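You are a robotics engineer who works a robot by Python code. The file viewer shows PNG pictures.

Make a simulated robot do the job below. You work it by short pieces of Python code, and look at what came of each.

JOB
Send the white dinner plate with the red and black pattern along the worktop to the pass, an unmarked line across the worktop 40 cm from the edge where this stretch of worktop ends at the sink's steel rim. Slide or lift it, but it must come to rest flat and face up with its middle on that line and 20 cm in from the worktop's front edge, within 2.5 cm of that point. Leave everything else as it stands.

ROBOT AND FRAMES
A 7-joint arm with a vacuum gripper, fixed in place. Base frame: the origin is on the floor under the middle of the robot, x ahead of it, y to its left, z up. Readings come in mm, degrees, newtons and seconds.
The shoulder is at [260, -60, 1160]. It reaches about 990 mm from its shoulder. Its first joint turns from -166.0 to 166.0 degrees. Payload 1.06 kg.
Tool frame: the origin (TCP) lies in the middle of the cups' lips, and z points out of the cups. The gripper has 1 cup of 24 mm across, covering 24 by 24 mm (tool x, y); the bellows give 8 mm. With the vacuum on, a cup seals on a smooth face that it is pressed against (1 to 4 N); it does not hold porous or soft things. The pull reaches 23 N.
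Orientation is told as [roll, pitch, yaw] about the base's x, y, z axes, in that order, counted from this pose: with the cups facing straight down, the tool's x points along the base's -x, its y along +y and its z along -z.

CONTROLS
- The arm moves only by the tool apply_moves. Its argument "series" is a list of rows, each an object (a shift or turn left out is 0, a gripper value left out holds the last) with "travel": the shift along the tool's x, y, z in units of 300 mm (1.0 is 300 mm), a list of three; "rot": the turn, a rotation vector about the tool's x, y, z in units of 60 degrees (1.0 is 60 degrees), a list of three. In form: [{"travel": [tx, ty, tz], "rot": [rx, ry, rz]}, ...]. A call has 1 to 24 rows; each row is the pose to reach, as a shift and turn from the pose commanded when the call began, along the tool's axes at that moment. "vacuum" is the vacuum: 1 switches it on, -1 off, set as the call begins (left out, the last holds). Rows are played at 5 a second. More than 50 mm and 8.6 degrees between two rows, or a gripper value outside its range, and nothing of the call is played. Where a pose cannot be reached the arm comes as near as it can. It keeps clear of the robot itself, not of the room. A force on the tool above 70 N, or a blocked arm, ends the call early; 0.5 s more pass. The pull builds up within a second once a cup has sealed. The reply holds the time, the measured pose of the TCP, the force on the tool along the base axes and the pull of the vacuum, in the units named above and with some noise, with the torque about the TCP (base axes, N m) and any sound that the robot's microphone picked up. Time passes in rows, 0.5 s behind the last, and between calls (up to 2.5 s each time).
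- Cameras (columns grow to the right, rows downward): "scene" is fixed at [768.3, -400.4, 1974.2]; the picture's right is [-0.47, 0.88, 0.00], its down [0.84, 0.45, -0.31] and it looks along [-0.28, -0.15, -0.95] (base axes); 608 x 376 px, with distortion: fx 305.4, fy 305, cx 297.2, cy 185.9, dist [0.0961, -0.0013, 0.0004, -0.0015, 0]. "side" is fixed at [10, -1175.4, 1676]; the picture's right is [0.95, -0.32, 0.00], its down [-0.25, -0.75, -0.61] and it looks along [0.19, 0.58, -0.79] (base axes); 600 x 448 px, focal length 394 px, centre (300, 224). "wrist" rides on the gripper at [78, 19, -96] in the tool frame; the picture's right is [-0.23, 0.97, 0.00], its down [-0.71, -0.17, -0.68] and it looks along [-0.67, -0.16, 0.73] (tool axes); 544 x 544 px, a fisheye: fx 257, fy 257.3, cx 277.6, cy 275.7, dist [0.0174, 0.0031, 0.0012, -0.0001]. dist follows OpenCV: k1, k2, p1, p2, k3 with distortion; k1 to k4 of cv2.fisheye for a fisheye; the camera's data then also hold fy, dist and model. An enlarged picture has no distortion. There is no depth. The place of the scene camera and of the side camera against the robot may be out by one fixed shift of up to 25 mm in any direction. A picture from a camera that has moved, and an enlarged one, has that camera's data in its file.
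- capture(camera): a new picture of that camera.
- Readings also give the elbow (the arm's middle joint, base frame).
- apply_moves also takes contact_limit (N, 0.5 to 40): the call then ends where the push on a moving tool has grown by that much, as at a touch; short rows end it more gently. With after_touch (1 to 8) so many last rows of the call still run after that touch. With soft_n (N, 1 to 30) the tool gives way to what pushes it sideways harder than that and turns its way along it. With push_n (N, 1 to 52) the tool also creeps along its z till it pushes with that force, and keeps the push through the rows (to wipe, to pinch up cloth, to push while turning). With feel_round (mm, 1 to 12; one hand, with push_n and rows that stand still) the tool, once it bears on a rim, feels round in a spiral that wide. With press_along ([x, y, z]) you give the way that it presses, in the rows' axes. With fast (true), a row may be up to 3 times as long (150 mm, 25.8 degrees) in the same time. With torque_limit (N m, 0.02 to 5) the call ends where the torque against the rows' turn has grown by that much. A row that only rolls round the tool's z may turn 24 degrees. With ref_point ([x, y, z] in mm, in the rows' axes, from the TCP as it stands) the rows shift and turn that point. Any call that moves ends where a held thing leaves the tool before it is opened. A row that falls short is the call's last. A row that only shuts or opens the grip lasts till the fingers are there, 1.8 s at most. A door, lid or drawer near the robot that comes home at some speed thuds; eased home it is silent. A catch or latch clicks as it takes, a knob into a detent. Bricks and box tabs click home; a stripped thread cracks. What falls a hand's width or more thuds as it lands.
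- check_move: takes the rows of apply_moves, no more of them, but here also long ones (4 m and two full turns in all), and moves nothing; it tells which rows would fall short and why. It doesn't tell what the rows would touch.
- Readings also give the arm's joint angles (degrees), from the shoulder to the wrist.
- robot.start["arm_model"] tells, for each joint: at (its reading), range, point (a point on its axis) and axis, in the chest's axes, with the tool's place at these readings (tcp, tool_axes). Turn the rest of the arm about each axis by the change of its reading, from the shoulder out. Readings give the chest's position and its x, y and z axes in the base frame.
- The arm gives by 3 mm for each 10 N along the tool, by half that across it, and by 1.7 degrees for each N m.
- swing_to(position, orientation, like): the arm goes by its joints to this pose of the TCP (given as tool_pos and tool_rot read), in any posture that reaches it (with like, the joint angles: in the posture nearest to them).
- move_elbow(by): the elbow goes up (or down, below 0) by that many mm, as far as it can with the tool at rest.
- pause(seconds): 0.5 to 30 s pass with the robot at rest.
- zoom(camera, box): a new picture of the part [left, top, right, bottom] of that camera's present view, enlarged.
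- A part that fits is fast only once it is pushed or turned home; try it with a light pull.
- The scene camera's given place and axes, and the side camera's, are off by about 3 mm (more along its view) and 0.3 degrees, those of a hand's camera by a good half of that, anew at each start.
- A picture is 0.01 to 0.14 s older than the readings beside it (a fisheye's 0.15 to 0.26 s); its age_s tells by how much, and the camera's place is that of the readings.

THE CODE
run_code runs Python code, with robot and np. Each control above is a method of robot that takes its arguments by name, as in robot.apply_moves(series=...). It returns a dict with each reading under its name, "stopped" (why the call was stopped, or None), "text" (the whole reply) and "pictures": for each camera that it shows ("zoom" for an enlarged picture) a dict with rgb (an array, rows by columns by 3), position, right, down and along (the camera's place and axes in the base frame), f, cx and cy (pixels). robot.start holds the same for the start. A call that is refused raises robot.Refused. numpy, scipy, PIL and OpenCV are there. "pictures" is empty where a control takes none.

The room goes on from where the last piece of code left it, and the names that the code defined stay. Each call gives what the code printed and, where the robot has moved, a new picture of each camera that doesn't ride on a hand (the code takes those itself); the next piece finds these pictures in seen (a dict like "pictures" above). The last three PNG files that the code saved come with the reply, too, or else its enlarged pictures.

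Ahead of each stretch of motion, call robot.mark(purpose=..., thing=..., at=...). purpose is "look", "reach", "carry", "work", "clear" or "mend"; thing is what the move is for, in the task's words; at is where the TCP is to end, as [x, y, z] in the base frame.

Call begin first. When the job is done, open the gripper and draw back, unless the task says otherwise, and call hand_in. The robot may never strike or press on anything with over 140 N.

Request:
begin()

```text
The code runs in /workdir/runs/start0.
time: 0.0
tool_pos: [-68.8, -481.0, 1160.3]
tool_rot: [0.1, 0.0, -0.1]
force: [-0.4, 0.1, 0.7]
wrist_torque: [-0.02, 0.0, -0.03]
pull: 0.0
joint angles: [120.4, 23.3, -0.4, 99.5, 0.2, 57.2, -120.8]
elbow: [161.5, -230.3, 1524.6]
chest position: [260.5, -0.9, 1158.3]
chest axes: [[1.0, 0.0002, -0.0005], [-0.0002, 1.0, 0.001], [0.0005, -0.001, 1.0]]
at 0 s; pictures: scene, side
```

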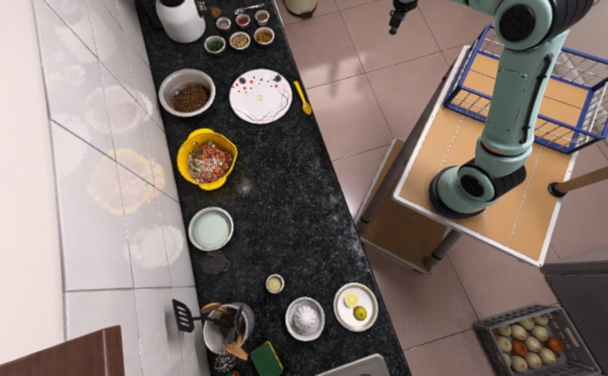

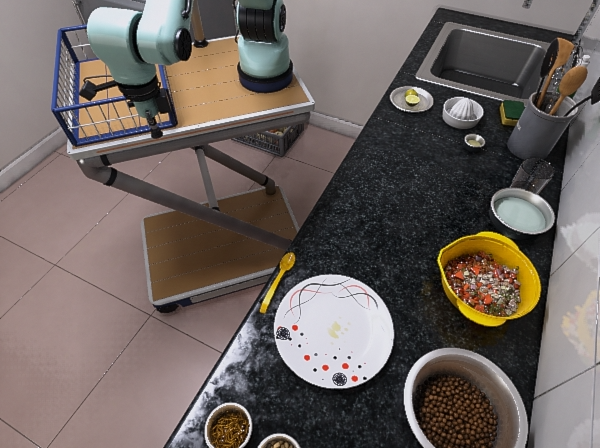

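```python
import json
s=robot.start
for k,v in s.items():
    if k!='pictures': print(k, v)
for c,p in s['pictures'].items():
    print(c,{k:(v if k!='rgb' else v.shape) for k,v in p.items()})
from PIL import Image
for c,p in s['pictures'].items():
    im=Image.fromarray(p['rgb']); im=im.resize((im.width*2,im.height*2),Image.LANCZOS); im.save(f'{c}0.png')
w=robot.capture(camera='wrist')
p=w['pictures']['wrist']; print({k:(v if k!='rgb' else v.shape) for k,v in p.items()})
Image.fromarray(p['rgb']).save('w0.png')
```

```text
stopped None
text time: 0.0
tool_pos: [-68.8, -481.0, 1160.3]
tool_rot: [0.1, 0.0, -0.1]
force: [-0.4, 0.1, 0.7]
wrist_torque: [-0.02, 0.0, -0.03]
pull: 0.0
joint angles: [120.4, 23.3, -0.4, 99.5, 0.2, 57.2, -120.8]
elbow: [161.5, -230.3, 1524.6]
chest position: [260.5, -0.9, 1158.3]
chest axes: [[1.0, 0.0002, -0.0005], [-0.0002, 1.0, 0.001], [0.0005, -0.001, 1.0]]
time 0.0
tool_pos [-68.8, -481.0, 1160.3]
tool_rot [0.1, 0.0, -0.1]
force [-0.4, 0.1, 0.7]
wrist_torque [-0.02, 0.0, -0.03]
pull 0.0
joint angles [120.4, 23.3, -0.4, 99.5, 0.2, 57.2, -120.8]
elbow [161.5, -230.3, 1524.6]
chest position [260.5, -0.9, 1158.3]
chest axes [[1.0, 0.0002, -0.0005], [-0.0002, 1.0, 0.001], [0.0005, -0.001, 1.0]]
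arm_model {'at': [120.37, 23.34, -0.38, 99.49, 0.18, 57.17, -120.82], 'range': [[-164.0, 164.0], [-84.0, 118.0], [-147.0, 147.0], [2.0, 147.0], [-164.0, 164.0], [-115.0, 115.0], [-172.0, 172.0]], 'point': [[-0.5, -59.0, -149.5], [-0.6, -58.8, 0.5], [-25.5, -101.1, 114.4], [-102.1, -231.0, 364.5], [-163.5, -334.2, 334.2], [-329.2, -479.3, 199.1], [-329.2, -479.4, 129.1]], 'axis': [[0.0005, -0.001, -1.0], [0.8628, -0.5055, 0.0009], [-0.2007, -0.3409, 0.9184], [0.8597, -0.5107, -0.0017], [-0.4301, -0.7222, -0.5416], [0.8589, -0.5122, 0.0009], [0.0005, -0.001, -1.0]], 'slides': [False, False, False, False, False, False, False], 'tcp': [-329.1, -479.5, 1.1], 'tool_axes': [[-1.0, -0.0002, -0.0005], [-0.0002, 1.0, -0.001], [0.0005, -0.001, -1.0]]}
scene {'position': array([ 768.3, -400.4, 1974.2]), 'right': array([-0.4695,  0.8829,  0.    ]), 'down': array([ 0.839 ,  0.4461, -0.3116]), 'along': array([-0.2751, -0.1463, -0.9502]), 'f': 305.4, 'cx': 297.2, 'cy': 185.9, 'fy': 305.0, 'dist': array([ 0.0961, -0.0013,  0.0004, -0.0015,  0.    ]), 'model': 'radial', 'age_s': 0.084, 'rgb': (376, 608, 3)}
wrist {'position': array([-146. , -463.1, 1255.7]), 'right': array([0.2343, 0.9722, 0.002 ]), 'down': array([ 0.7081, -0.172 ,  0.6849]), 'along': array([ 0.6661, -0.159 , -0.7287]), 'f': 257.0, 'cx': 277.6, 'cy': 275.7, 'fy': 257.3, 'dist': array([ 0.0174,  0.0031,  0.0012, -0.0001]), 'model': 'fisheye', 'age_s': 0.187, 'rgb': (544, 544, 3)}
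side {'position': array([   10. , -1175.4,  1676. ]), 'right': array([ 0.9484, -0.3172,  0.    ]), 'down': array([-0.2508, -0.7497, -0.6125]), 'along': array([ 0.1943,  0.5808, -0.7905]), 'f': 394.1, 'cx': 300.0, 'cy': 224.0, 'age_s': 0.054, 'rgb': (448, 600, 3)}
{'position': array([-146. , -463.1, 1255.7]), 'right': array([0.2343, 0.9722, 0.002 ]), 'down': array([ 0.7081, -0.172 ,  0.6849]), 'along': array([ 0.6661, -0.159 , -0.7287]), 'f': 257.0, 'cx': 277.6, 'cy': 275.7, 'fy': 257.3, 'dist': array([ 0.0174,  0.0031,  0.0012, -0.0001]), 'model': 'fisheye', 'age_s': 0.187, 'rgb': (544, 544, 3)}
at 0 s; pictures: wrist0.png, side0.png, w0.png
```

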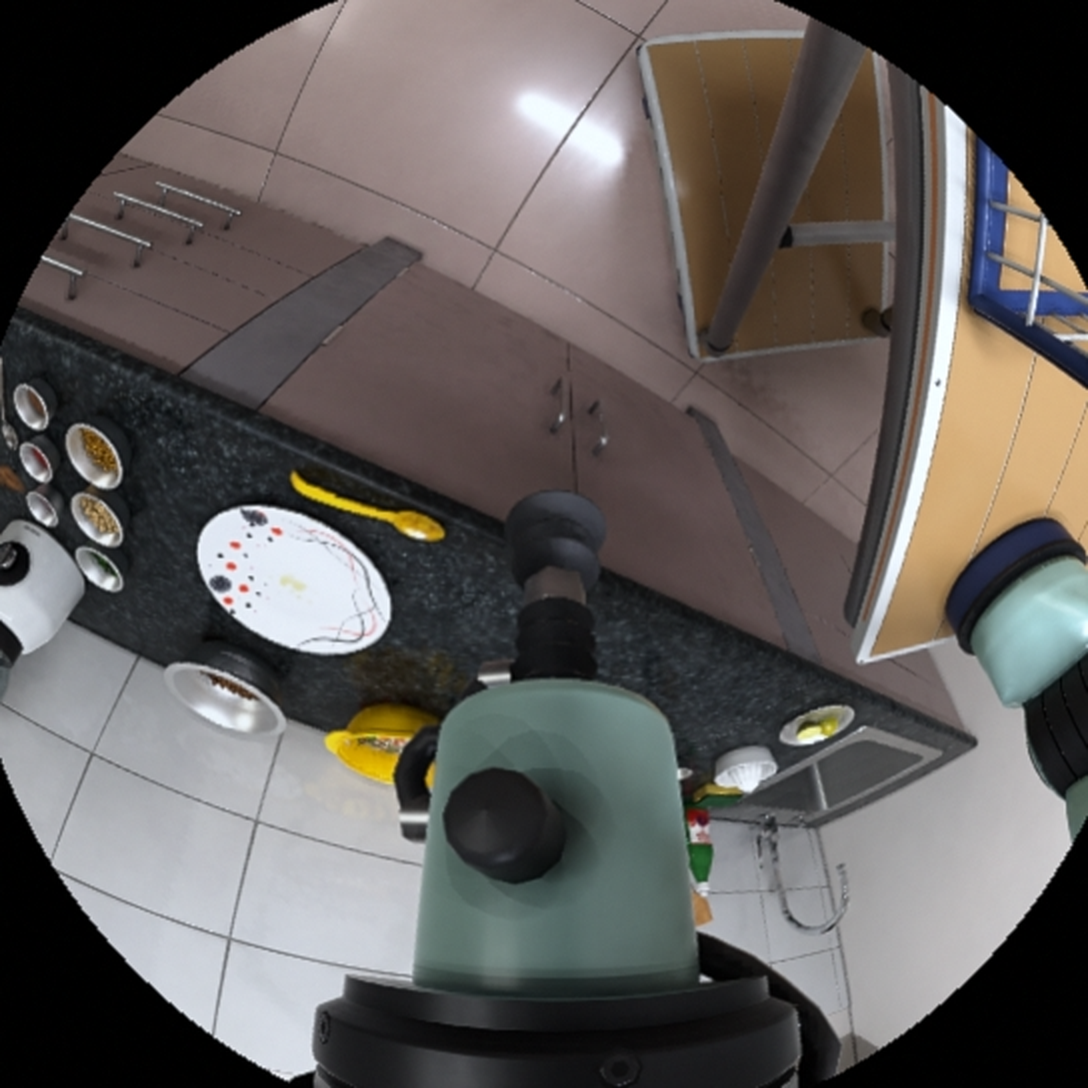

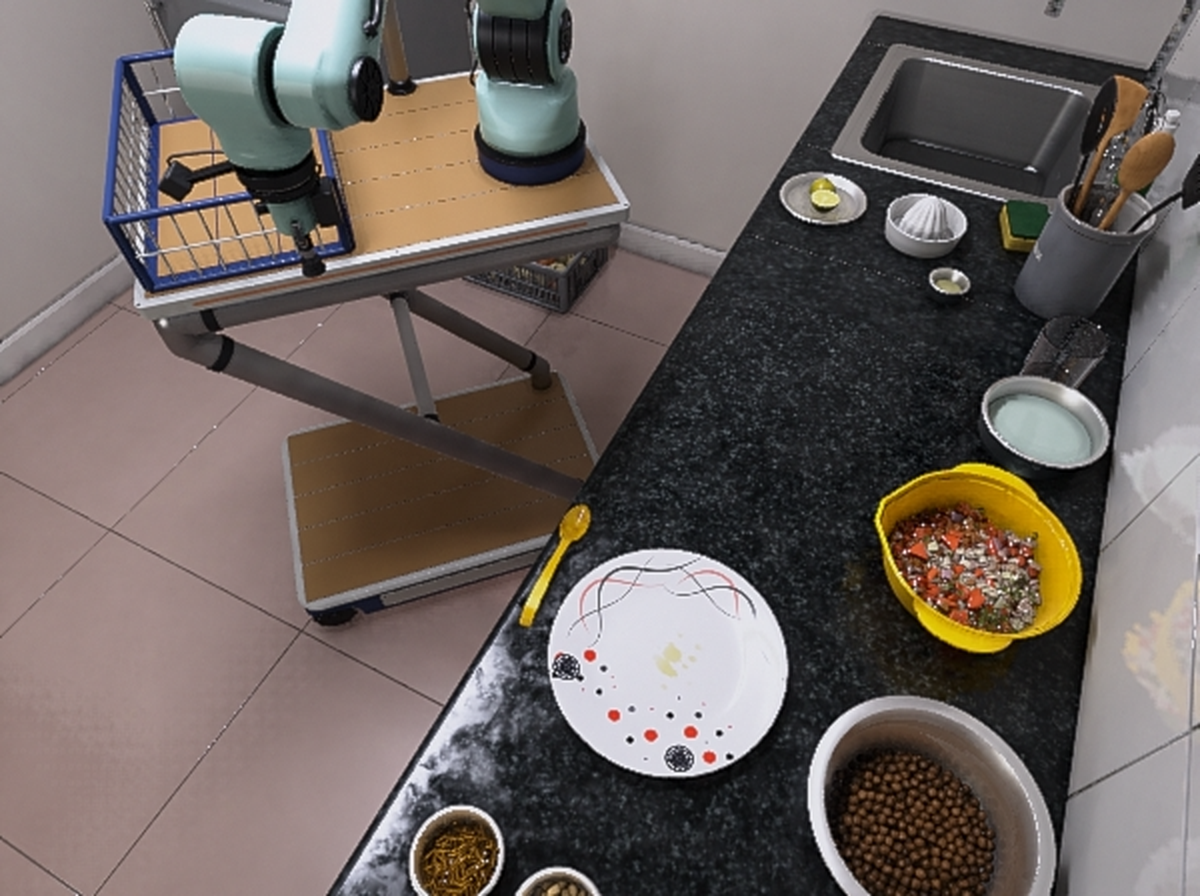

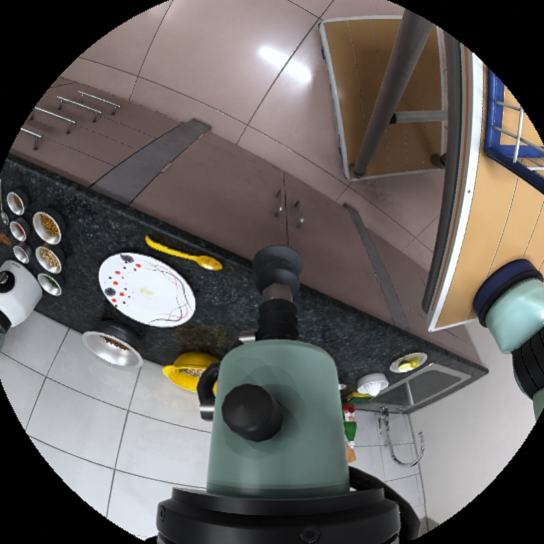

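```python
import cv2
Z={}
def zm(name,cam,box):
    r=robot.zoom(camera=cam,box=box)
    p=r['pictures']['zoom']; Z[name]=p
    Image.fromarray(p['rgb']).save(name+'.png')
    print(name,{k:(v if k!='rgb' else v.shape) for k,v in p.items()})
    return p
zm('sc_plate','scene',[205,45,325,145])
zm('sd_plate','side',[245,245,415,405])
zm('sd_sink','side',[375,0,585,160])
```

```text
sc_plate {'position': array([ 768.3, -400.4, 1974.2]), 'right': array([-0.4695,  0.8829,  0.    ]), 'down': array([ 0.839 ,  0.4461, -0.3116]), 'along': array([-0.2751, -0.1463, -0.9502]), 'f': 1178.2, 'cx': 426.2, 'cy': 533.9, 'age_s': 0.084, 'rgb': (378, 608, 3)}
sd_plate {'position': array([   10. , -1175.4,  1676. ]), 'right': array([ 0.9484, -0.3172,  0.    ]), 'down': array([-0.2508, -0.7497, -0.6125]), 'along': array([ 0.1943,  0.5808, -0.7905]), 'f': 1103.4, 'cx': 216.0, 'cy': -58.8, 'age_s': 0.054, 'rgb': (448, 600, 3)}
sd_sink {'position': array([   10. , -1175.4,  1676. ]), 'right': array([ 0.9484, -0.3172,  0.    ]), 'down': array([-0.2508, -0.7497, -0.6125]), 'along': array([ 0.1943,  0.5808, -0.7905]), 'f': 1103.4, 'cx': -204.0, 'cy': 627.2, 'age_s': 0.054, 'rgb': (448, 600, 3)}
at 0 s; pictures: sc_plate.png, sd_plate.png, sd_sink.png
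```

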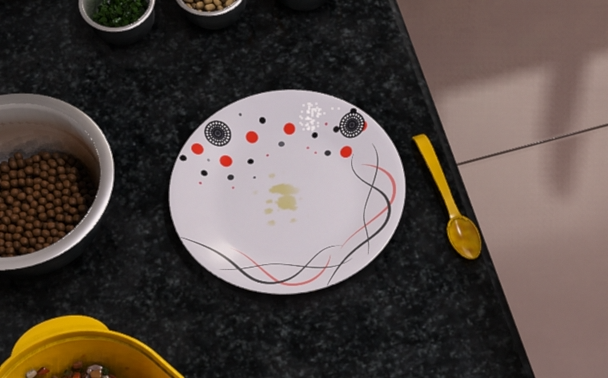

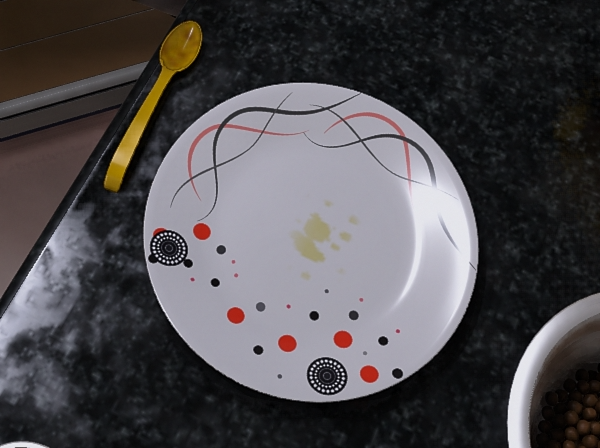

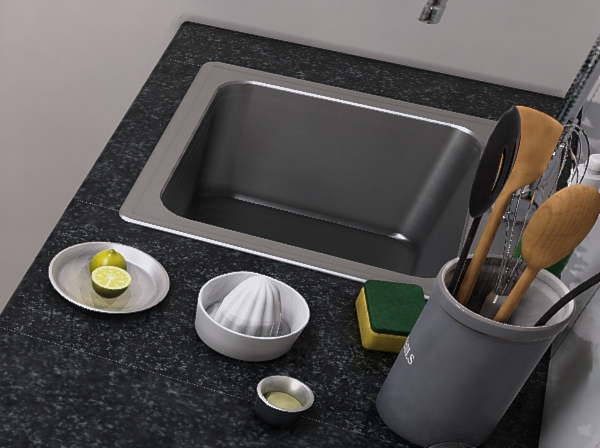

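```python
zm('sc_sink','scene',[255,256,435,376])
zm('sc_mid','scene',[170,120,400,300])
zm('sd_mid','side',[280,90,560,300])
```

```text
sc_sink {'position': array([ 768.3, -400.4, 1974.2]), 'right': array([-0.4695,  0.8829,  0.    ]), 'down': array([ 0.839 ,  0.4461, -0.3116]), 'along': array([-0.2751, -0.1463, -0.9502]), 'f': 1003.5, 'cx': 151.1, 'cy': -225.7, 'age_s': 0.084, 'rgb': (378, 608, 3)}
sc_mid {'position': array([ 768.3, -400.4, 1974.2]), 'right': array([-0.4695,  0.8829,  0.    ]), 'down': array([ 0.839 ,  0.4461, -0.3116]), 'along': array([-0.2751, -0.1463, -0.9502]), 'f': 646.5, 'cx': 328.4, 'cy': 138.9, 'age_s': 0.084, 'rgb': (378, 608, 3)}
sd_mid {'position': array([   10. , -1175.4,  1676. ]), 'right': array([ 0.9484, -0.3172,  0.    ]), 'down': array([-0.2508, -0.7497, -0.6125]), 'along': array([ 0.1943,  0.5808, -0.7905]), 'f': 840.7, 'cx': 44.0, 'cy': 285.9, 'age_s': 0.054, 'rgb': (448, 600, 3)}
at 0 s; pictures: sc_sink.png, sc_mid.png, sd_mid.png
```

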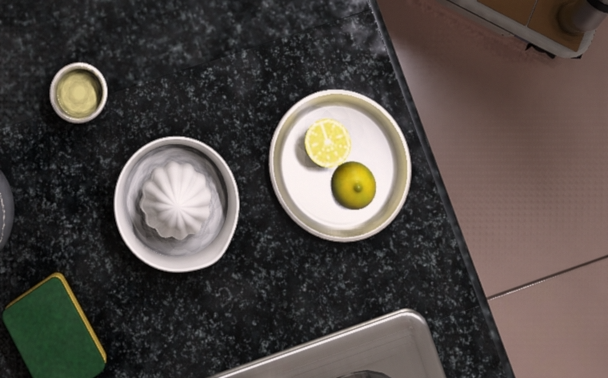

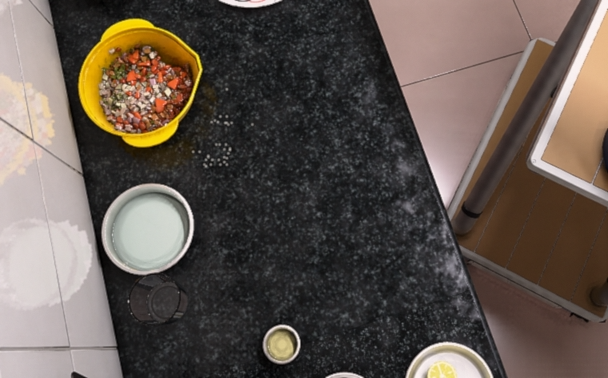

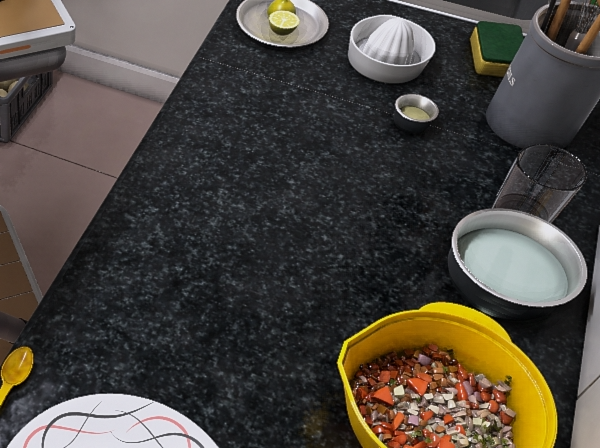

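```python
def ray(p,u,v):
    m=p.get('model')
    if m=='fisheye':
        K=np.array([[p['f'],0,p['cx']],[0,p['fy'],p['cy']],[0,0,1.]])
        xd=(u-p['cx'])/p['f']; yd=(v-p['cy'])/p['fy']; td=np.hypot(xd,yd); k=p['dist']; t=td
        for _ in range(20):
            t=td/(1+k[0]*t**2+k[1]*t**4+k[2]*t**6+k[3]*t**8)
        d=np.sin(t)*(xd*p['right']+yd*p['down'])/max(td,1e-9)+np.cos(t)*p['along']
    elif m=='radial':
        K=np.array([[p['f'],0,p['cx']],[0,p['fy'],p['cy']],[0,0,1.]])
        x,y=cv2.undistortPoints(np.array([[[u,v]]],float),K,np.array(p['dist']))[0,0]
        d=x*p['right']+y*p['down']+p['along']
    else:
        d=(u-p['cx'])/p['f']*p['right']+(v-p['cy'])/p['f']*p['down']+p['along']
    return np.array(p['position'],float), d/np.linalg.norm(d)
def proj(p,X):
    d=np.array(X,float)-p['position']; x,y,z=d@p['right'],d@p['down'],d@p['along']
    m=p.get('model')
    if m=='fisheye':
        r=np.hypot(x,y); t=np.arctan2(r,z); k=p['dist']; td=t*(1+k[0]*t**2+k[1]*t**4+k[2]*t**6+k[3]*t**8)
        return np.stack([p['cx']+p['f']*td*x/r,p['cy']+p['fy']*td*y/r],-1)
    x=x/z;y=y/z
    if m=='radial':
        k1,k2,p1,p2,k3=p['dist']; r2=x*x+y*y; s=1+k1*r2+k2*r2**2+k3*r2**3
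        x,y=x*s+2*p1*x*y+p2*(r2+2*x*x), y*s+p1*(r2+2*y*y)+2*p2*x*y
        return np.stack([p['cx']+p['f']*x,p['cy']+p['fy']*y],-1)
    return np.stack([p['cx']+p['f']*x,p['cy']+p['f']*y],-1)
def tri(obs):
    A=np.zeros((3,3));b=np.zeros(3);R=[]
    for p,u,v in obs:
        o,d=ray(p,u,v);M=np.eye(3)-np.outer(d,d);A+=M;b+=M@o;R.append((o,M))
    X=np.linalg.solve(A,b)
    return X,[round(float(np.linalg.norm(M@(X-o))),1) for o,M in R]
def onz(p,u,v,z):
    o,d=ray(p,u,v);return o+d*(z-o[2])/d[2]
np.set_printoptions(precision=1,suppress=True)
a,b=Z['sc_plate'],Z['sd_plate']
pairs={'rosA':((351.5,124),(168.5,247.5)),'rosB':((217.5,133),(326.5,376)),'r1':((346,152),(201.5,231.5)),'r2':((289,128.5),(235.5,315.5)),'r3':((251.5,137),(287.5,343.5)),'r4':((225.5,161),(342.5,339.5)),'r5':((197.5,149),(369,374)),'stain':((285,200),(313,240))}
for k,(p,q) in pairs.items(): print(k,*tri([(a,*p),(b,*q)]))
print('sinkcorner',*tri([(Z['sc_sink'],417,311),(Z['sd_sink'],120,214)]))
print('lime',*tri([(Z['sc_sink'],327.5,143),(Z['sd_sink'],111,278)]))
print('cup',*tri([(robot.start['pictures']['scene'],392,32),(robot.start['pictures']['side'],157,135)]))
zm('sc_cup','scene',[365,0,435,50])
zm('sd_cup','side',[120,90,195,150])
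zm('sc_sink2','scene',[310,316,420,376])
```

```text
rosA [  78.2 -860.   892.4] [0.3, 0.3]
rosB [ 155.3 -983.   891.2] [0.7, 0.7]
r1 [ 106.4 -851.8  882.5] [0.3, 0.3]
r2 [ 110.  -920.9  884.2] [0.1, 0.1]
r3 [ 138.6 -951.5  884.1] [0.3, 0.3]
r4 [ 177.2 -961.2  882.6] [0.8, 0.8]
r5 [ 183.5 -991.2  891.8] [0.6, 0.6]
stain [ 185.9 -882.8  875.4] [0.4, 0.4]
sinkcorner [817.1 -80.2 876.6] [0.6, 0.6]
lime [ 719.1 -226.4  898.3] [0.9, 0.9]
cup [ -64.1 -500.4 1169.3] [2.2, 2.2]
sc_cup {'position': array([ 768.3, -400.4, 1974.2]), 'right': array([-0.5,  0.9,  0. ]), 'down': array([ 0.8,  0.4, -0.3]), 'along': array([-0.3, -0.1, -1. ]), 'f': 2398.9, 'cx': -477.5, 'cy': 1410.9, 'age_s': 0.084, 'rgb': (378, 608, 3)}
sd_cup {'position': array([   10. , -1175.4,  1676. ]), 'right': array([ 0.9, -0.3,  0. ]), 'down': array([-0.3, -0.7, -0.6]), 'along': array([ 0.2,  0.6, -0.8]), 'f': 2942.5, 'cx': 1364.0, 'cy': 1000.5, 'age_s': 0.054, 'rgb': (448, 600, 3)}
sc_sink2 {'position': array([ 768.3, -400.4, 1974.2]), 'right': array([-0.5,  0.9,  0. ]), 'down': array([ 0.8,  0.4, -0.3]), 'along': array([-0.3, -0.1, -1. ]), 'f': 1738.2, 'cx': -71.2, 'cy': -677.5, 'age_s': 0.084, 'rgb': (378, 608, 3)}
at 0 s; pictures: sc_cup.png, sd_cup.png, sc_sink2.png
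```

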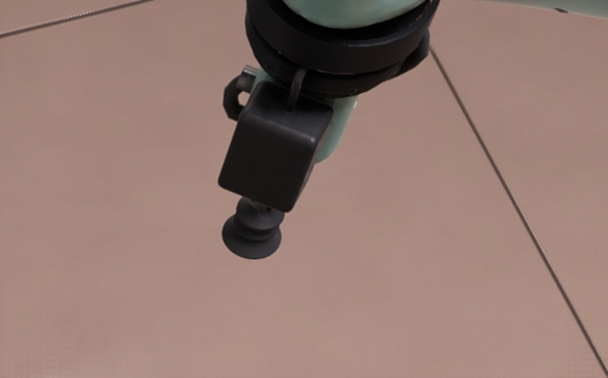

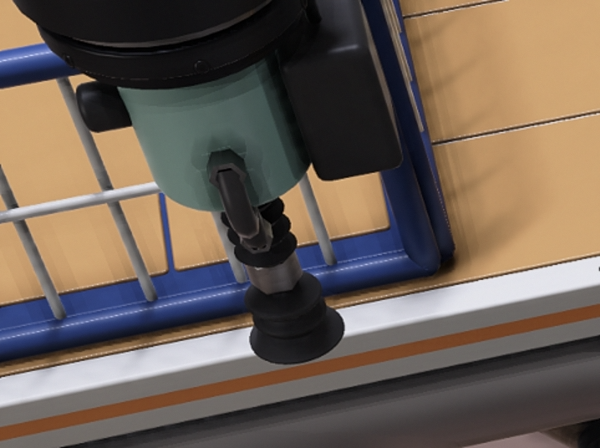

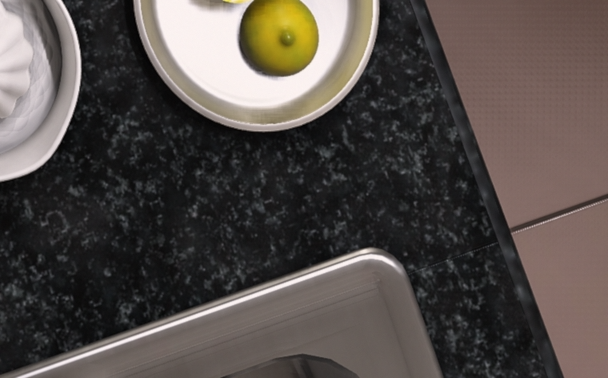

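```python
X,e=tri([(Z['sc_cup'],251.5,237),(Z['sd_cup'],297,329)]);print(X,e, X-np.array([-68.8,-481,1160.3]))
W0=robot.capture(camera='wrist')['pictures']['wrist']
zm('w_plate','wrist',[85,220,235,340])
zm('w_sink','wrist',[370,320,500,420])
def save_up(name,rgb,box,s,gam=1.0):
    c=rgb[box[1]:box[3],box[0]:box[2]].astype(float)/255
    c=(c**gam*255).astype(np.uint8)
    Image.fromarray(c).resize((c.shape[1]*s,c.shape[0]*s),Image.BICUBIC).save(name)
save_up('t.png',Z['sc_sink2']['rgb'],(300,150,608,378),3,0.6)
```

```text
[ -63.6 -498.3 1170. ] [2.4, 2.4] [  5.2 -17.3   9.7]
w_plate {'position': array([-146. , -463.1, 1255.7]), 'right': array([0.2, 1. , 0. ]), 'down': array([ 0.7, -0.2,  0.7]), 'along': array([ 0.7, -0.2, -0.7]), 'f': 704.7, 'cx': 661.7, 'cy': 256.5, 'age_s': 0.187, 'rgb': (544, 544, 3)}
w_sink {'position': array([-146. , -463.1, 1255.7]), 'right': array([0.2, 1. , 0. ]), 'down': array([ 0.7, -0.2,  0.7]), 'along': array([ 0.7, -0.2, -0.7]), 'f': 570.2, 'cx': -216.1, 'cy': -26.1, 'age_s': 0.187, 'rgb': (544, 544, 3)}
at 0 s; pictures: w_plate.png, w_sink.png, t.png
```

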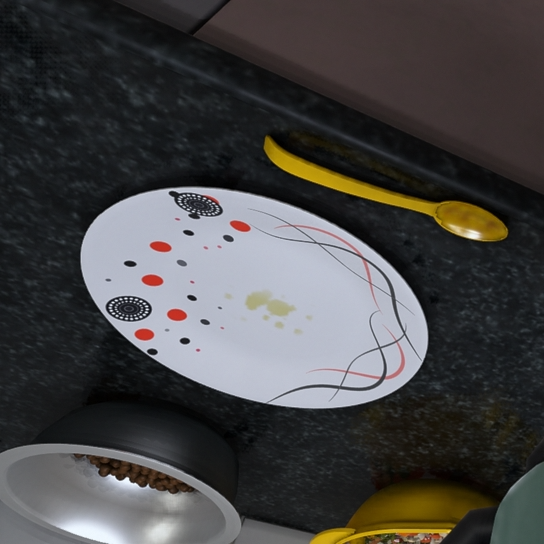

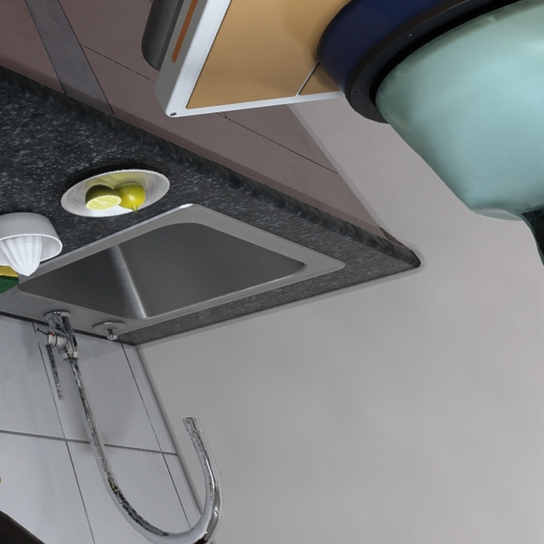

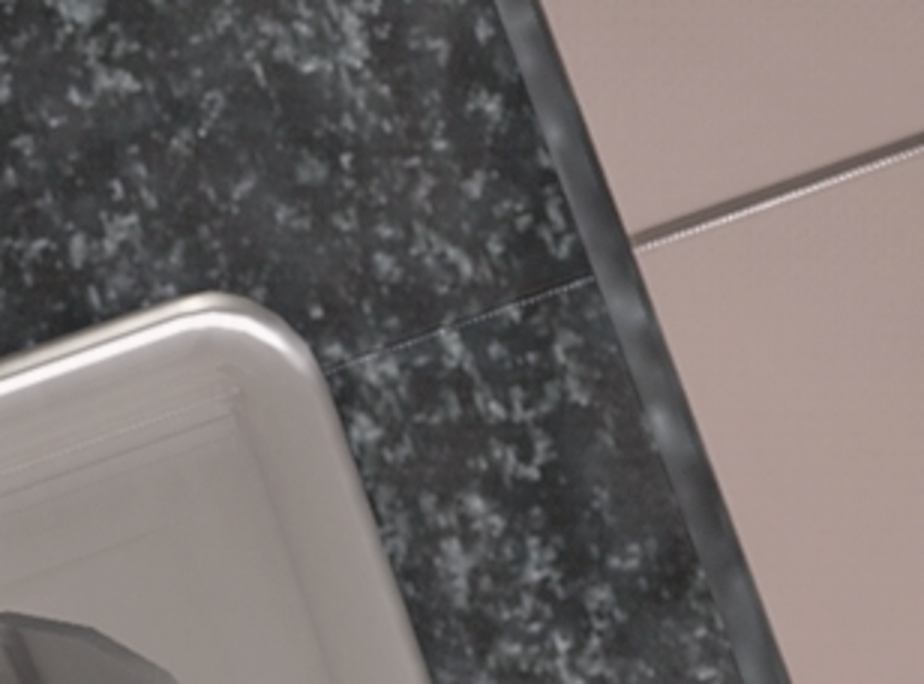

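```python
from scipy.optimize import least_squares
from scipy import ndimage as ndi
wp=Z['w_plate']
wpts={'rosA':(198,204.5),'rosB':(128.5,308.5),'r1':(240,226.5),'r2':(160.5,246.5),'r3':(152.5,280.5),'r4':(176.5,315),'r5':(144.5,334.5)}
sh=np.array([5.2,-17.3,9.7])
for k,w in wpts.items():
    X,_=tri([(a,*pairs[k][0]),(b,*pairs[k][1])])
    print(k, proj(wp,X)-w, proj(wp,X-sh)-w)
X,_=tri([(Z['sc_sink'],327.5,143),(Z['sd_sink'],111,278)])
print(proj(Z['w_sink'],X),proj(Z['w_sink'],X-sh),(103,202))
# plate outline
def outline(p,seed,thr):
    g=p['rgb'].astype(float).max(2)
    m=g>thr
    l,n=ndi.label(m); m=ndi.binary_fill_holes(l==l[seed[1],seed[0]])
    m=ndi.binary_opening(m,iterations=3)
    c=max(cv2.findContours(m.astype(np.uint8),cv2.RETR_EXTERNAL,cv2.CHAIN_APPROX_NONE)[0],key=len)
    h=cv2.convexHull(c)
    return c[:,0,:].astype(float)
oa=outline(a,(250,210),110); ob=outline(b,(270,230),100); ow=outline(wp,(250,330),110)
def fitcircle(views,x0):
    def res(x):
        r=[]
        for p,o in views:
            P=np.array([onz(p,u,v,x[2]) for u,v in o[::4]])
            r+=list(np.hypot(P[:,0]-x[0],P[:,1]-x[1])-x[3])
        return np.array(r)
    s=least_squares(res,x0,loss='soft_l1',f_scale=0.7); return s.x,np.median(abs(s.fun))
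print(fitcircle([(a,oa),(b,ob)],[180,-880,895,120]))
```

```text
rosA [-29.6  19.8] [-5.8  0.2]
rosB [-25.9  16.2] [-5.1 -0.9]
r1 [-27.   15.9] [-4.4 -2.8]
r2 [-27.9  17.6] [-5.6 -0.6]
r3 [-26.5  16.6] [-5.2 -0.8]
r4 [-24.   14.9] [-3.9 -1.7]
r5 [-24.3  14.9] [-4.2 -1.7]
[ 92.3 207.3] [103.  197.6] (103, 202)
(array([ 182.7, -879.4,  894.6,  124.5]), np.float64(0.7065246811068562))
at 0 s; pictures: none, as the robot has not moved
```

```python
def ortho(p,z,x0,y0,ex,ey,nx,ny,res=1.0):
    U,V=np.meshgrid(np.arange(nx)*res,np.arange(ny)*res)
    P=np.stack([x0+U*ex[0]+V*ey[0],y0+U*ex[1]+V*ey[1],np.full(U.shape,float(z))],-1)
    uv=proj(p,P.reshape(-1,3)).reshape(ny,nx,2).astype(np.float32)
    return cv2.remap(p['rgb'],uv[...,0],uv[...,1],cv2.INTER_CUBIC)
zm('sc_t','scene',[245,185,365,275]); zm('sd_t','side',[340,130,470,230])
for z in range(858,890,2):
    A=ortho(Z['sc_t'],z,430,-430,(1,0),(0,-1),130,130).astype(float).mean(2)
    B=ortho(Z['sd_t'],z,430,-430,(1,0),(0,-1),130,130).astype(float).mean(2)
    A-=ndi.gaussian_filter(A,8);B-=ndi.gaussian_filter(B,8)
    r=cv2.matchTemplate(A.astype(np.float32),B[8:-8,8:-8].astype(np.float32),cv2.TM_CCOEFF_NORMED)
    print(z,round(float(r[8,8]),2),round(float(r.max()),2),np.array(np.unravel_index(r.argmax(),r.shape))-8)
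```

```text
sc_t {'position': array([ 768.3, -400.4, 1974.2]), 'right': array([-0.5,  0.9,  0. ]), 'down': array([ 0.8,  0.4, -0.3]), 'along': array([-0.3, -0.1, -1. ]), 'f': 1290.1, 'cx': 271.0, 'cy': 3.9, 'age_s': 0.084, 'rgb': (378, 608, 3)}
sd_t {'position': array([   10. , -1175.4,  1676. ]), 'right': array([ 0.9, -0.3,  0. ]), 'down': array([-0.3, -0.7, -0.6]), 'along': array([ 0.2,  0.6, -0.8]), 'f': 1765.5, 'cx': -170.4, 'cy': 421.1, 'age_s': 0.054, 'rgb': (448, 600, 3)}
858 0.0 0.06 [4 2]
860 -0.03 0.21 [ 8 -8]
862 -0.04 0.77 [ 8 -8]
864 -0.02 0.89 [ 6 -7]
866 -0.04 0.92 [ 5 -6]
868 0.03 0.94 [ 3 -4]
870 0.39 0.93 [ 1 -2]
872 0.76 0.93 [-1 -1]
874 0.26 0.94 [-3  1]
876 0.01 0.92 [-5  3]
878 -0.03 0.89 [-7  4]
880 -0.04 0.89 [-8  6]
882 -0.03 0.4 [-8  8]
884 -0.03 0.08 [-8  8]
886 -0.03 0.05 [-4 -2]
888 0.01 0.06 [-6 -1]
at 0 s; pictures: sc_t.png, sd_t.png
```

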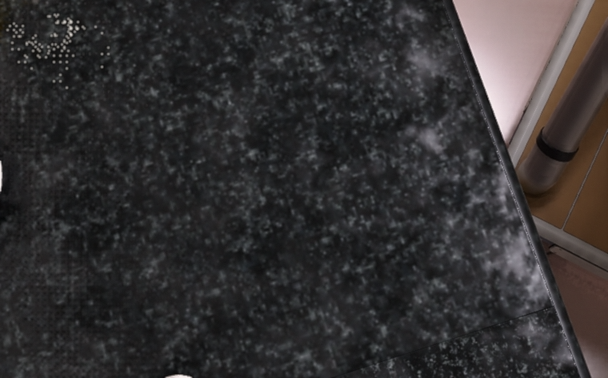

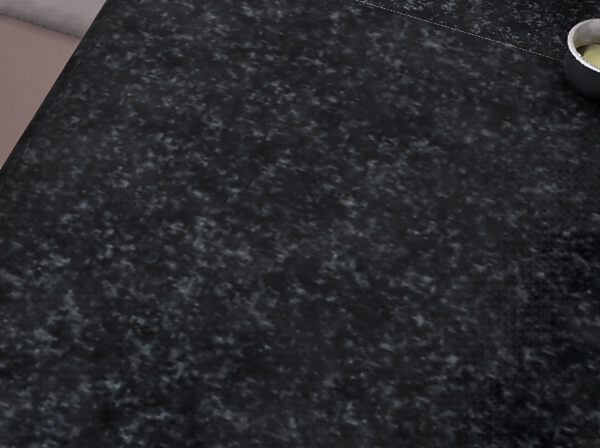

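```python
ZT=872.
def edgepts(p,rows,ulo,uhi,sign=1):
    g=ndi.gaussian_filter(p['rgb'][...,0].astype(float),0.7); out=[]
    for v in rows:
        lo,hi=int(ulo(v)),int(uhi(v))
        d=sign*np.diff(g[v,lo:hi]); i=d.argmax()
        w=np.clip(d[max(i-2,0):i+3],0,None); ii=np.arange(max(i-2,0),max(i-2,0)+len(w))
        out.append((lo+(w*ii).sum()/w.sum()+.5,v))
    return np.array(out)
E=[]
e=edgepts(Z['sc_plate'],range(5,375,15),lambda v:398+v*.355-12,lambda v:398+v*.355+12); e=e[(e[:,1]<200)|(e[:,1]>275)]
E+= [onz(Z['sc_plate'],u,v,ZT) for u,v in e]
e=edgepts(Z['sc_t'],range(5,375,15),lambda v:452+v*.365-12,lambda v:452+v*.365+12); e=e[(e[:,1]<140)|(e[:,1]>270)]
E+= [onz(Z['sc_t'],u,v,ZT) for u,v in e]
e=edgepts(Z['sc_sink2'],range(5,375,15),lambda v:425+v*.365-14,lambda v:425+v*.365+14)
E+= [onz(Z['sc_sink2'],u,v,ZT) for u,v in e]
E=np.array(E)[:,:2]
c=E.mean(0); t=np.linalg.svd(E-c)[2][0]; t*=np.sign(t[0]); n=np.array([t[1],-t[0]])
print('edge',c,t*1000,np.degrees(np.arctan2(t[1],t[0])),(E-c)@n)
def sn(P): 
    P=np.array(P)[...,:2]-c
    return np.stack([P@t,P@n],-1)
print('rim scene',[sn(onz(Z['sc_sink2'],u,v,ZT)) for u,v in [(0,375),(100,340),(200,304),(300,269),(350,251)]])
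print('seam by sink',[sn(onz(Z['sc_sink2'],u,v,ZT)) for u,v in [(412,273),(497,243)]])
print('seam2',[sn(onz(Z['sd_t'],u,v,ZT)) for u,v in [(360,1),(560,59)]],[sn(onz(Z['sc_t'],u,v,ZT)) for u,v in [(548,307),(480,330)]])
print('rim side',[sn(onz(Z['sd_sink'],u,v,ZT)) for u,v in [(130,221),(250,253),(350,280)]])
print('plate',sn([182.7,-879.4]))
S=robot.start['pictures']
o=c-t*800-n*60
for nm,p in (('osc',S['scene']),('osd',S['side'])):
    im=ortho(p,ZT,o[0],o[1],t,n,1400,700)
    Image.fromarray((255*(im/255.)**.7).astype(np.uint8)).save(nm+'.png')
```

```text
edge [ 462.8 -335.4] [706.9 707.3] 45.01739993337029 [-0.3 -0.5 -0.5 -0.2 -0.3 -0.5 -0.2 -0.3 -0.2 -0.2 -0.3 -0.2 -0.2 -0.2
 -0.2 -0.1 -0.2 -0.2 -0.3 -0.5 -0.5 -0.5 -0.4 -0.4 -0.4 -0.5 -0.6 -0.5
 -0.3  9.9  9.   8.7 -0.3 -0.4 -0.4 -0.6 -0.6 -0.7 -0.7 -0.7 -0.8 -0.7
 -0.7 -0.6 -0.8 -0.7 -0.7 -0.8 -0.7 -0.7 -0.7 -0.7 -0.7 -0.7 -0.7 -0.6
 -0.7 -0.6 -0.7 -0.7]
rim scene [array([425.7, 298.9]), array([425.7, 240.1]), array([425.2, 180.5]), array([425.2, 120.4]), array([425.,  90.])]
seam by sink [array([445.7,  60.5]), array([445.6,   8.6])]
seam2 [array([146.4, 163.7]), array([147.3, 303.6])] [array([146.7,  13.1]), array([147.6,  73.8])]
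rim side [array([428.6,  85.7]), array([426.3, 239.9]), array([423.7, 361.4])]
plate [-582.8  186.5]
at 0 s; pictures: osc.png, osd.png
```

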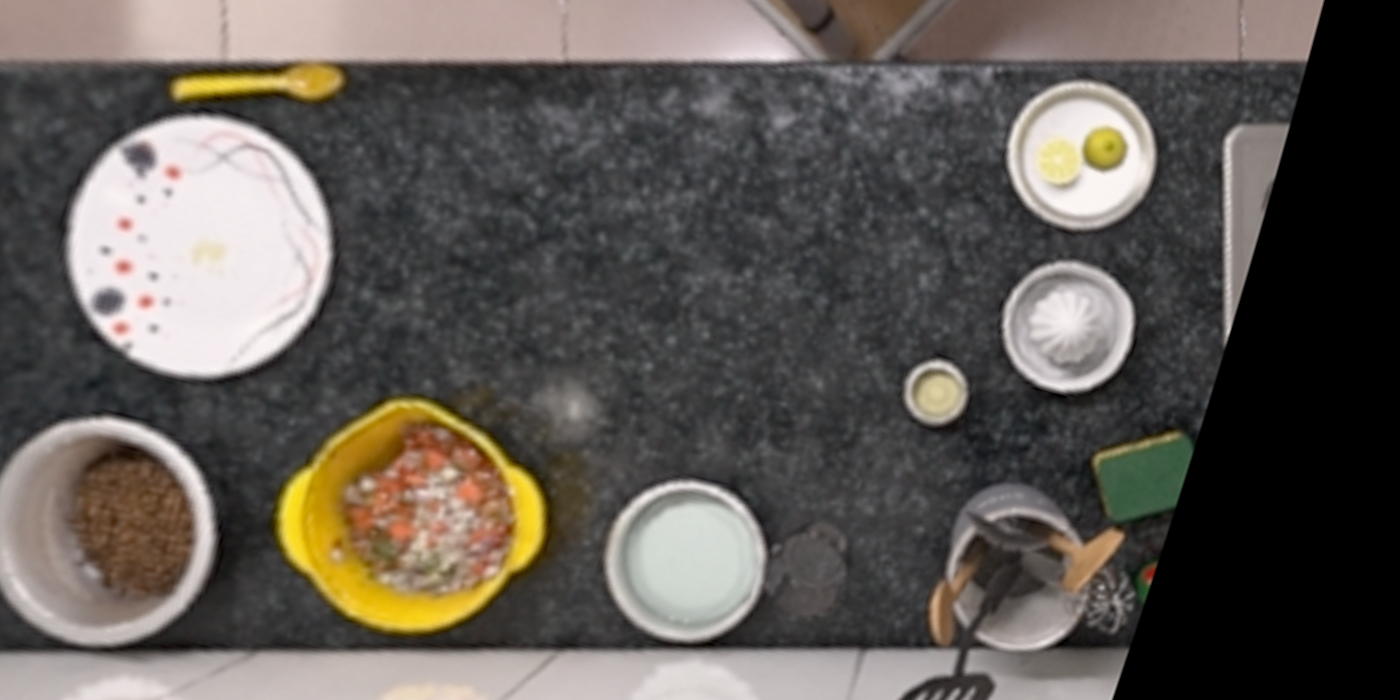

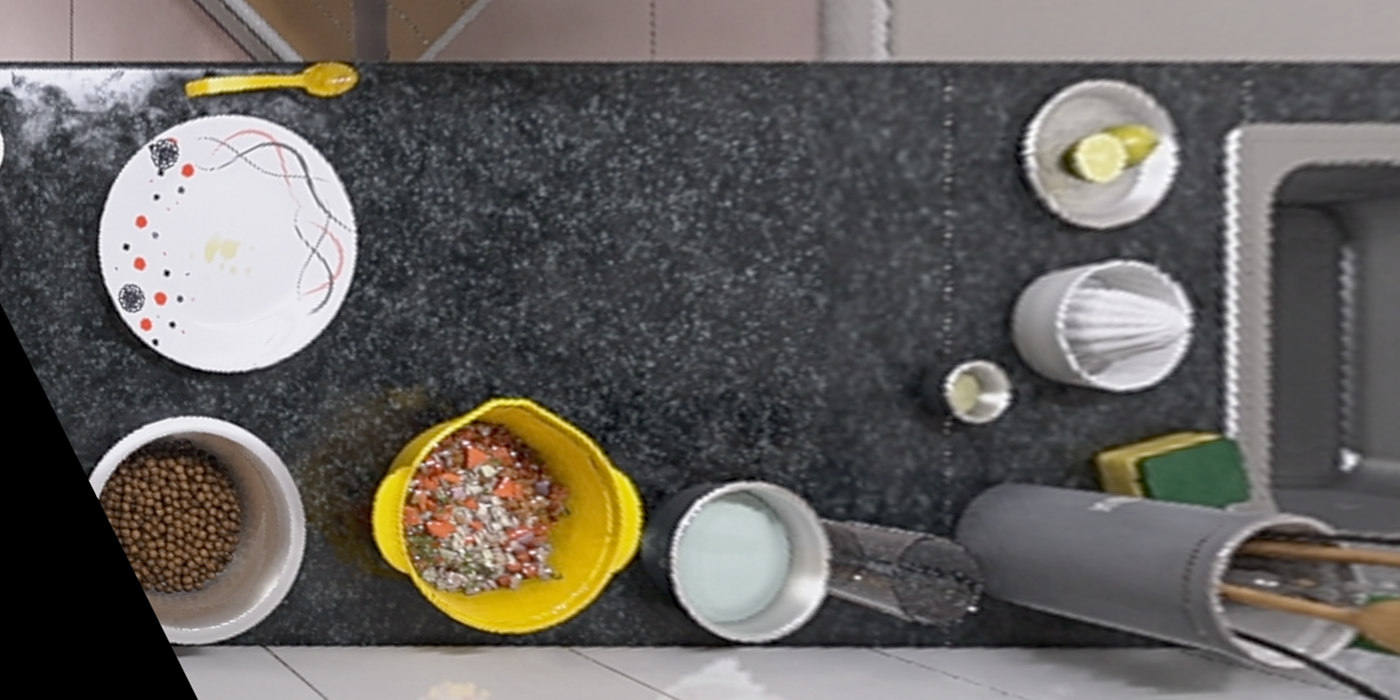

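```python
X,e=tri([(Z['sc_sink'],78.5,93),(Z['sd_sink'],285,394)]);print('small cup rim',X,e,sn(X), 'r',np.linalg.norm(onz(Z['sc_sink'],107.5,93,X[2])-X))
print('gap at target',np.linalg.norm(sn(X)-[25.3,199.5])-124.5)
X,e=tri([(Z['sc_mid'],202,68),(Z['sd_mid'],343,343)]);print('spout',X,e,sn(X))
def to_robot(s_,n_,z=ZT): 
    q=c+s_*t+n_*n; return np.array([q[0],q[1],z])-sh
print('plate',to_robot(-582.8,186.5),'target',to_robot(25.3,199.5))
cmd=np.array([-68.8,-481.0,1160.3])
def rows_to(pts):
    return [{'travel':[float(-(p[0]-cmd[0])/300),float((p[1]-cmd[1])/300),float(-(p[2]-cmd[2])/300)],'rot':[0,0,0]} for p in pts]
print(robot.check_move(series=rows_to([[178,-860,940],[178,-860,860],[178,-860,905],[400,-650,905],[617,-442,905],[617,-442,860],[600,-430,1020]]))['text'])
```

```text
small cup rim [ 794.7 -471.   898.6] [0.6, 0.6] [138.7 330.6] r 30.164456722991005
gap at target 48.846514686869426
spout [ 459.9 -811.5  949.3] [0.6, 0.6] [-338.9  334.5]
plate [ 177.5 -862.2  862.3] target [ 616.6 -441.2  862.3]
would fall short: row 1, 2, 3 (row 1: the arm is stretched; short by 16.0 mm and 0.0 degrees; another posture of the arm reaches the last pose)
at 0 s; pictures: scene, side
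```

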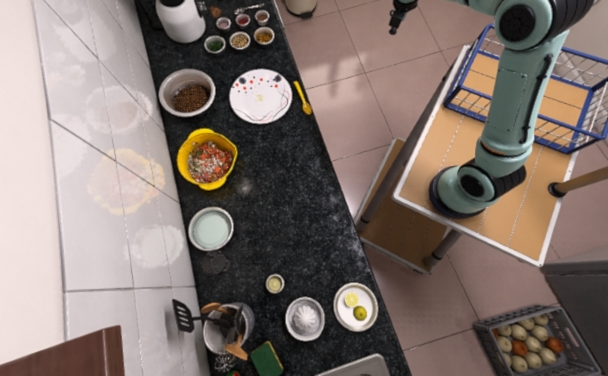

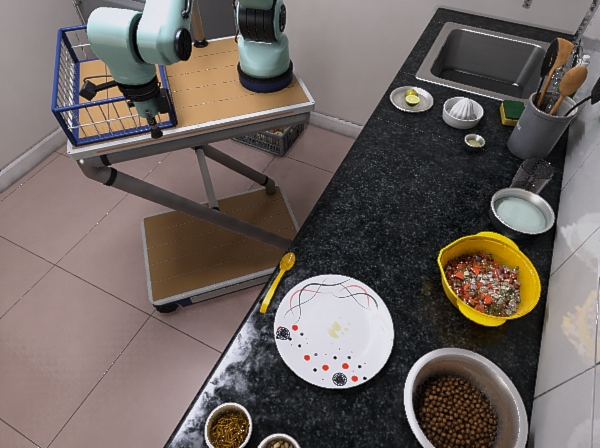

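```python
PC=np.array([182.7,-879.4])
pa=zm('sc_p2','scene',[228,66,294,126]); pb=zm('sd_p2','side',[272,272,398,392])
# match small marks by local correlation against height
def hprofile(x,y,half=9):
    best=[]
    for z in np.arange(870,898,0.5):
        A=ortho(pa,z,x-half,y+half,(1,0),(0,-1),4*half,4*half,0.5).astype(np.float32)
        B=ortho(pb,z,x-half,y+half,(1,0),(0,-1),4*half,4*half,0.5).astype(np.float32)
        A=A[...,2]-A[...,2].mean();B=B[...,2]-B[...,2].mean()
        best.append(((A*B).sum()/np.sqrt((A*A).sum()*(B*B).sum()),z))
    return max(best)
for uv in [(313,240),(345,236),(306,275),(326.5,291),(361,299.5),(314,315.5),(353.5,315),(288.5,306),(260.5,307),(236,275),(234,262),(221,250),(215,282.5),(383,341),(305,132),(325,145),(250,131)]:
    z=880
    for _ in range(3):
        P=onz(b,*uv,z); s_,z=hprofile(P[0],P[1],6)
    print(uv,'r',round(np.linalg.norm(P[:2]-PC)),'z',z,round(float(s_),2))
P0=np.array([178,-860.]); u=np.array([260,-60.])-P0; u/=np.linalg.norm(u)
for off in (20,25,30,35,40,45):
    g=P0+u*off
    pts=[cmd+(np.array([*g,940])-cmd)*k for k in np.linspace(0.1,1,10)]+[[*g,900],[*g,860]]
    print(off,g,robot.check_move(series=rows_to(pts))['text'])
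```

```text
sc_p2 {'position': array([ 768.3, -400.4, 1974.2]), 'right': array([-0.5,  0.9,  0. ]), 'down': array([ 0.8,  0.4, -0.3]), 'along': array([-0.3, -0.1, -1. ]), 'f': 1957.5, 'cx': 533.5, 'cy': 758.6, 'age_s': 0.084, 'rgb': (378, 608, 3)}
sd_p2 {'position': array([   10. , -1175.4,  1676. ]), 'right': array([ 0.9, -0.3,  0. ]), 'down': array([-0.3, -0.7, -0.6]), 'along': array([ 0.2,  0.6, -0.8]), 'f': 1471.2, 'cx': 169.3, 'cy': -179.2, 'age_s': 0.054, 'rgb': (448, 600, 3)}
(313, 240) r 5 z 881.0 0.98
(345, 236) r 28 z 881.0 0.95
(306, 275) r 32 z 881.5 0.94
(326.5, 291) r 45 z 881.0 0.68
(361, 299.5) r 63 z 881.0 0.82
(314, 315.5) r 62 z 881.5 0.83
(353.5, 315) r 68 z 896.5 0.93
(288.5, 306) r 57 z 881.5 0.77
(260.5, 307) r 67 z 882.0 0.91
(236, 275) r 64 z 881.5 0.95
(234, 262) r 60 z 881.5 0.96
(221, 250) r 67 z 881.5 0.98
(215, 282.5) r 80 z 883.5 0.93
(383, 341) r 94 z 886.5 0.6
(305, 132) r 86 z 882.0 0.51
(325, 145) r 77 z 880.5 0.93
(250, 131) r 95 z 886.5 0.74
20 [ 180.  -840.1] every row is in reach
25 [ 180.5 -835.1] every row is in reach
30 [ 181.1 -830.2] every row is in reach
35 [ 181.6 -825.2] every row is in reach
40 [ 182.1 -820.2] every row is in reach
45 [ 182.6 -815.2] every row is in reach
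at 0 s; pictures: scene, side, sc_p2.png, sd_p2.png
```

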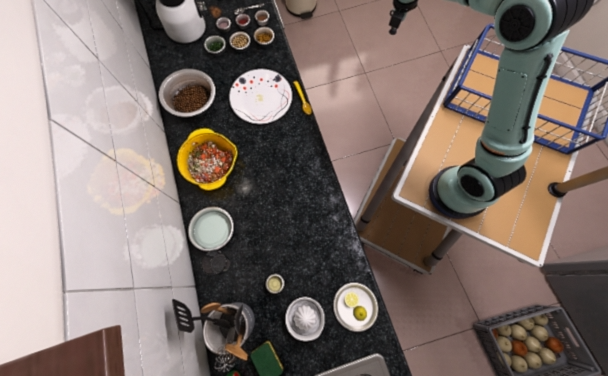

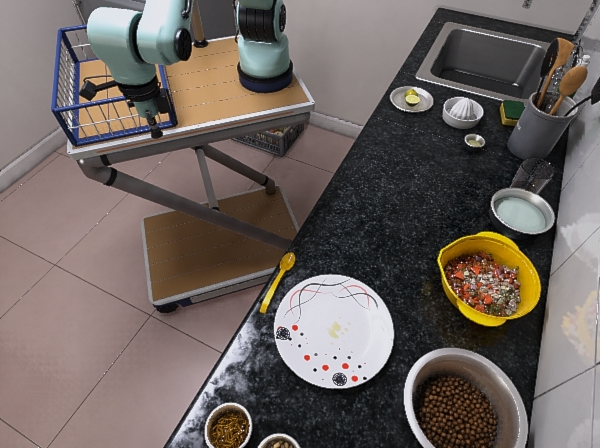

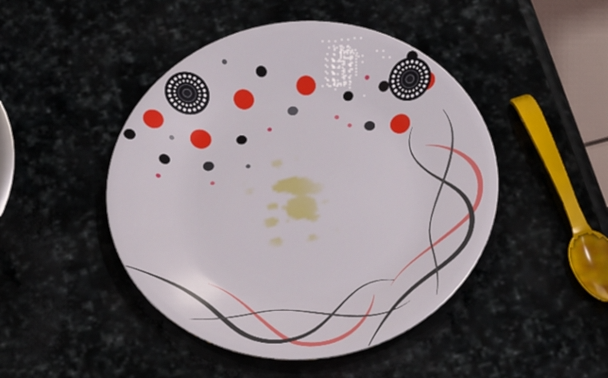

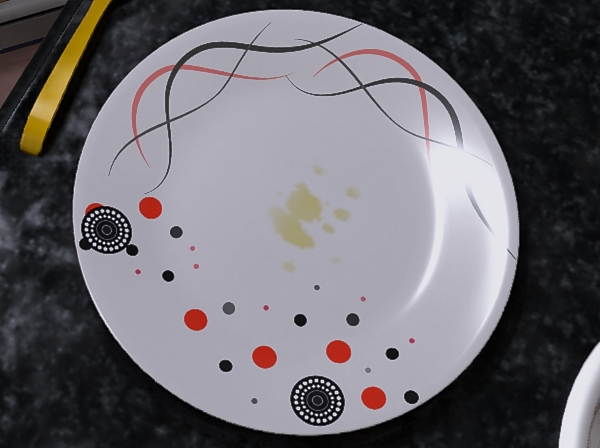

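```python
def bez(ctrl,N):
    ctrl=np.array(ctrl,float); k=np.linspace(0,1,400)[:,None]; P=[ctrl[i][None]+0*k for i in range(len(ctrl))]
    while len(P)>1: P=[P[i]*(1-k)+P[i+1]*k for i in range(len(P)-1)]
    P=P[0]; L=np.r_[0,np.cumsum(np.linalg.norm(np.diff(P,axis=0),axis=1))]
    w=np.sin(np.pi*(np.arange(N)+.5)/N)**0.8; f=np.cumsum(w)/w.sum()*L[-1]
    return np.stack([np.interp(f,L,P[:,j]) for j in range(3)],1)
def go(pts,**kw):
    global cmd
    r=robot.apply_moves(series=rows_to(pts),**kw); print(r['text'])
    cmd=np.array(pts[-1],float) if not r['stopped'] else np.array(r['tool_pos'],float)
    return r
G=np.array([195,-816.])
pts=bez([cmd,[60,-645,1130],[*G,1040],[*G,915]],17)
print(np.linalg.norm(np.diff(np.vstack([cmd,pts]),axis=0),axis=1).max())
ck=robot.check_move(series=rows_to(list(pts)+[[*G,866]]))['text'];print(ck)
if 'every row' in ck:
    robot.mark(purpose='reach',thing='white dinner plate',at=[195,-816,871])
    r=go(pts)
    W1=robot.capture(camera='wrist')['pictures']['wrist']
    Image.fromarray(W1['rgb']).resize((1088,1088),Image.LANCZOS).save('w1.png')
```

```text
45.22790475026947
every row is in reach
time: 4.4
tool_pos: [196.7, -815.1, 914.7]
tool_rot: [0.1, 0.1, -0.1]
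force: [-0.4, -0.7, -0.8]
wrist_torque: [0.01, 0.0, -0.01]
pull: 0.0
joint angles: [92.3, 72.6, 7.0, 44.6, -7.5, 63.1, -86.8]
elbow: [251.1, -464.1, 1245.1]
joints allow a turn about the tool's z of: [270.0, -100.0]
chest position: [262.0, -3.0, 1159.7]
chest axes: [[1.0, 0.0, -0.0007], [0.0, 1.0, 0.0017], [0.0007, -0.0017, 1.0]]
at 4 s; pictures: scene, side, w1.png
```

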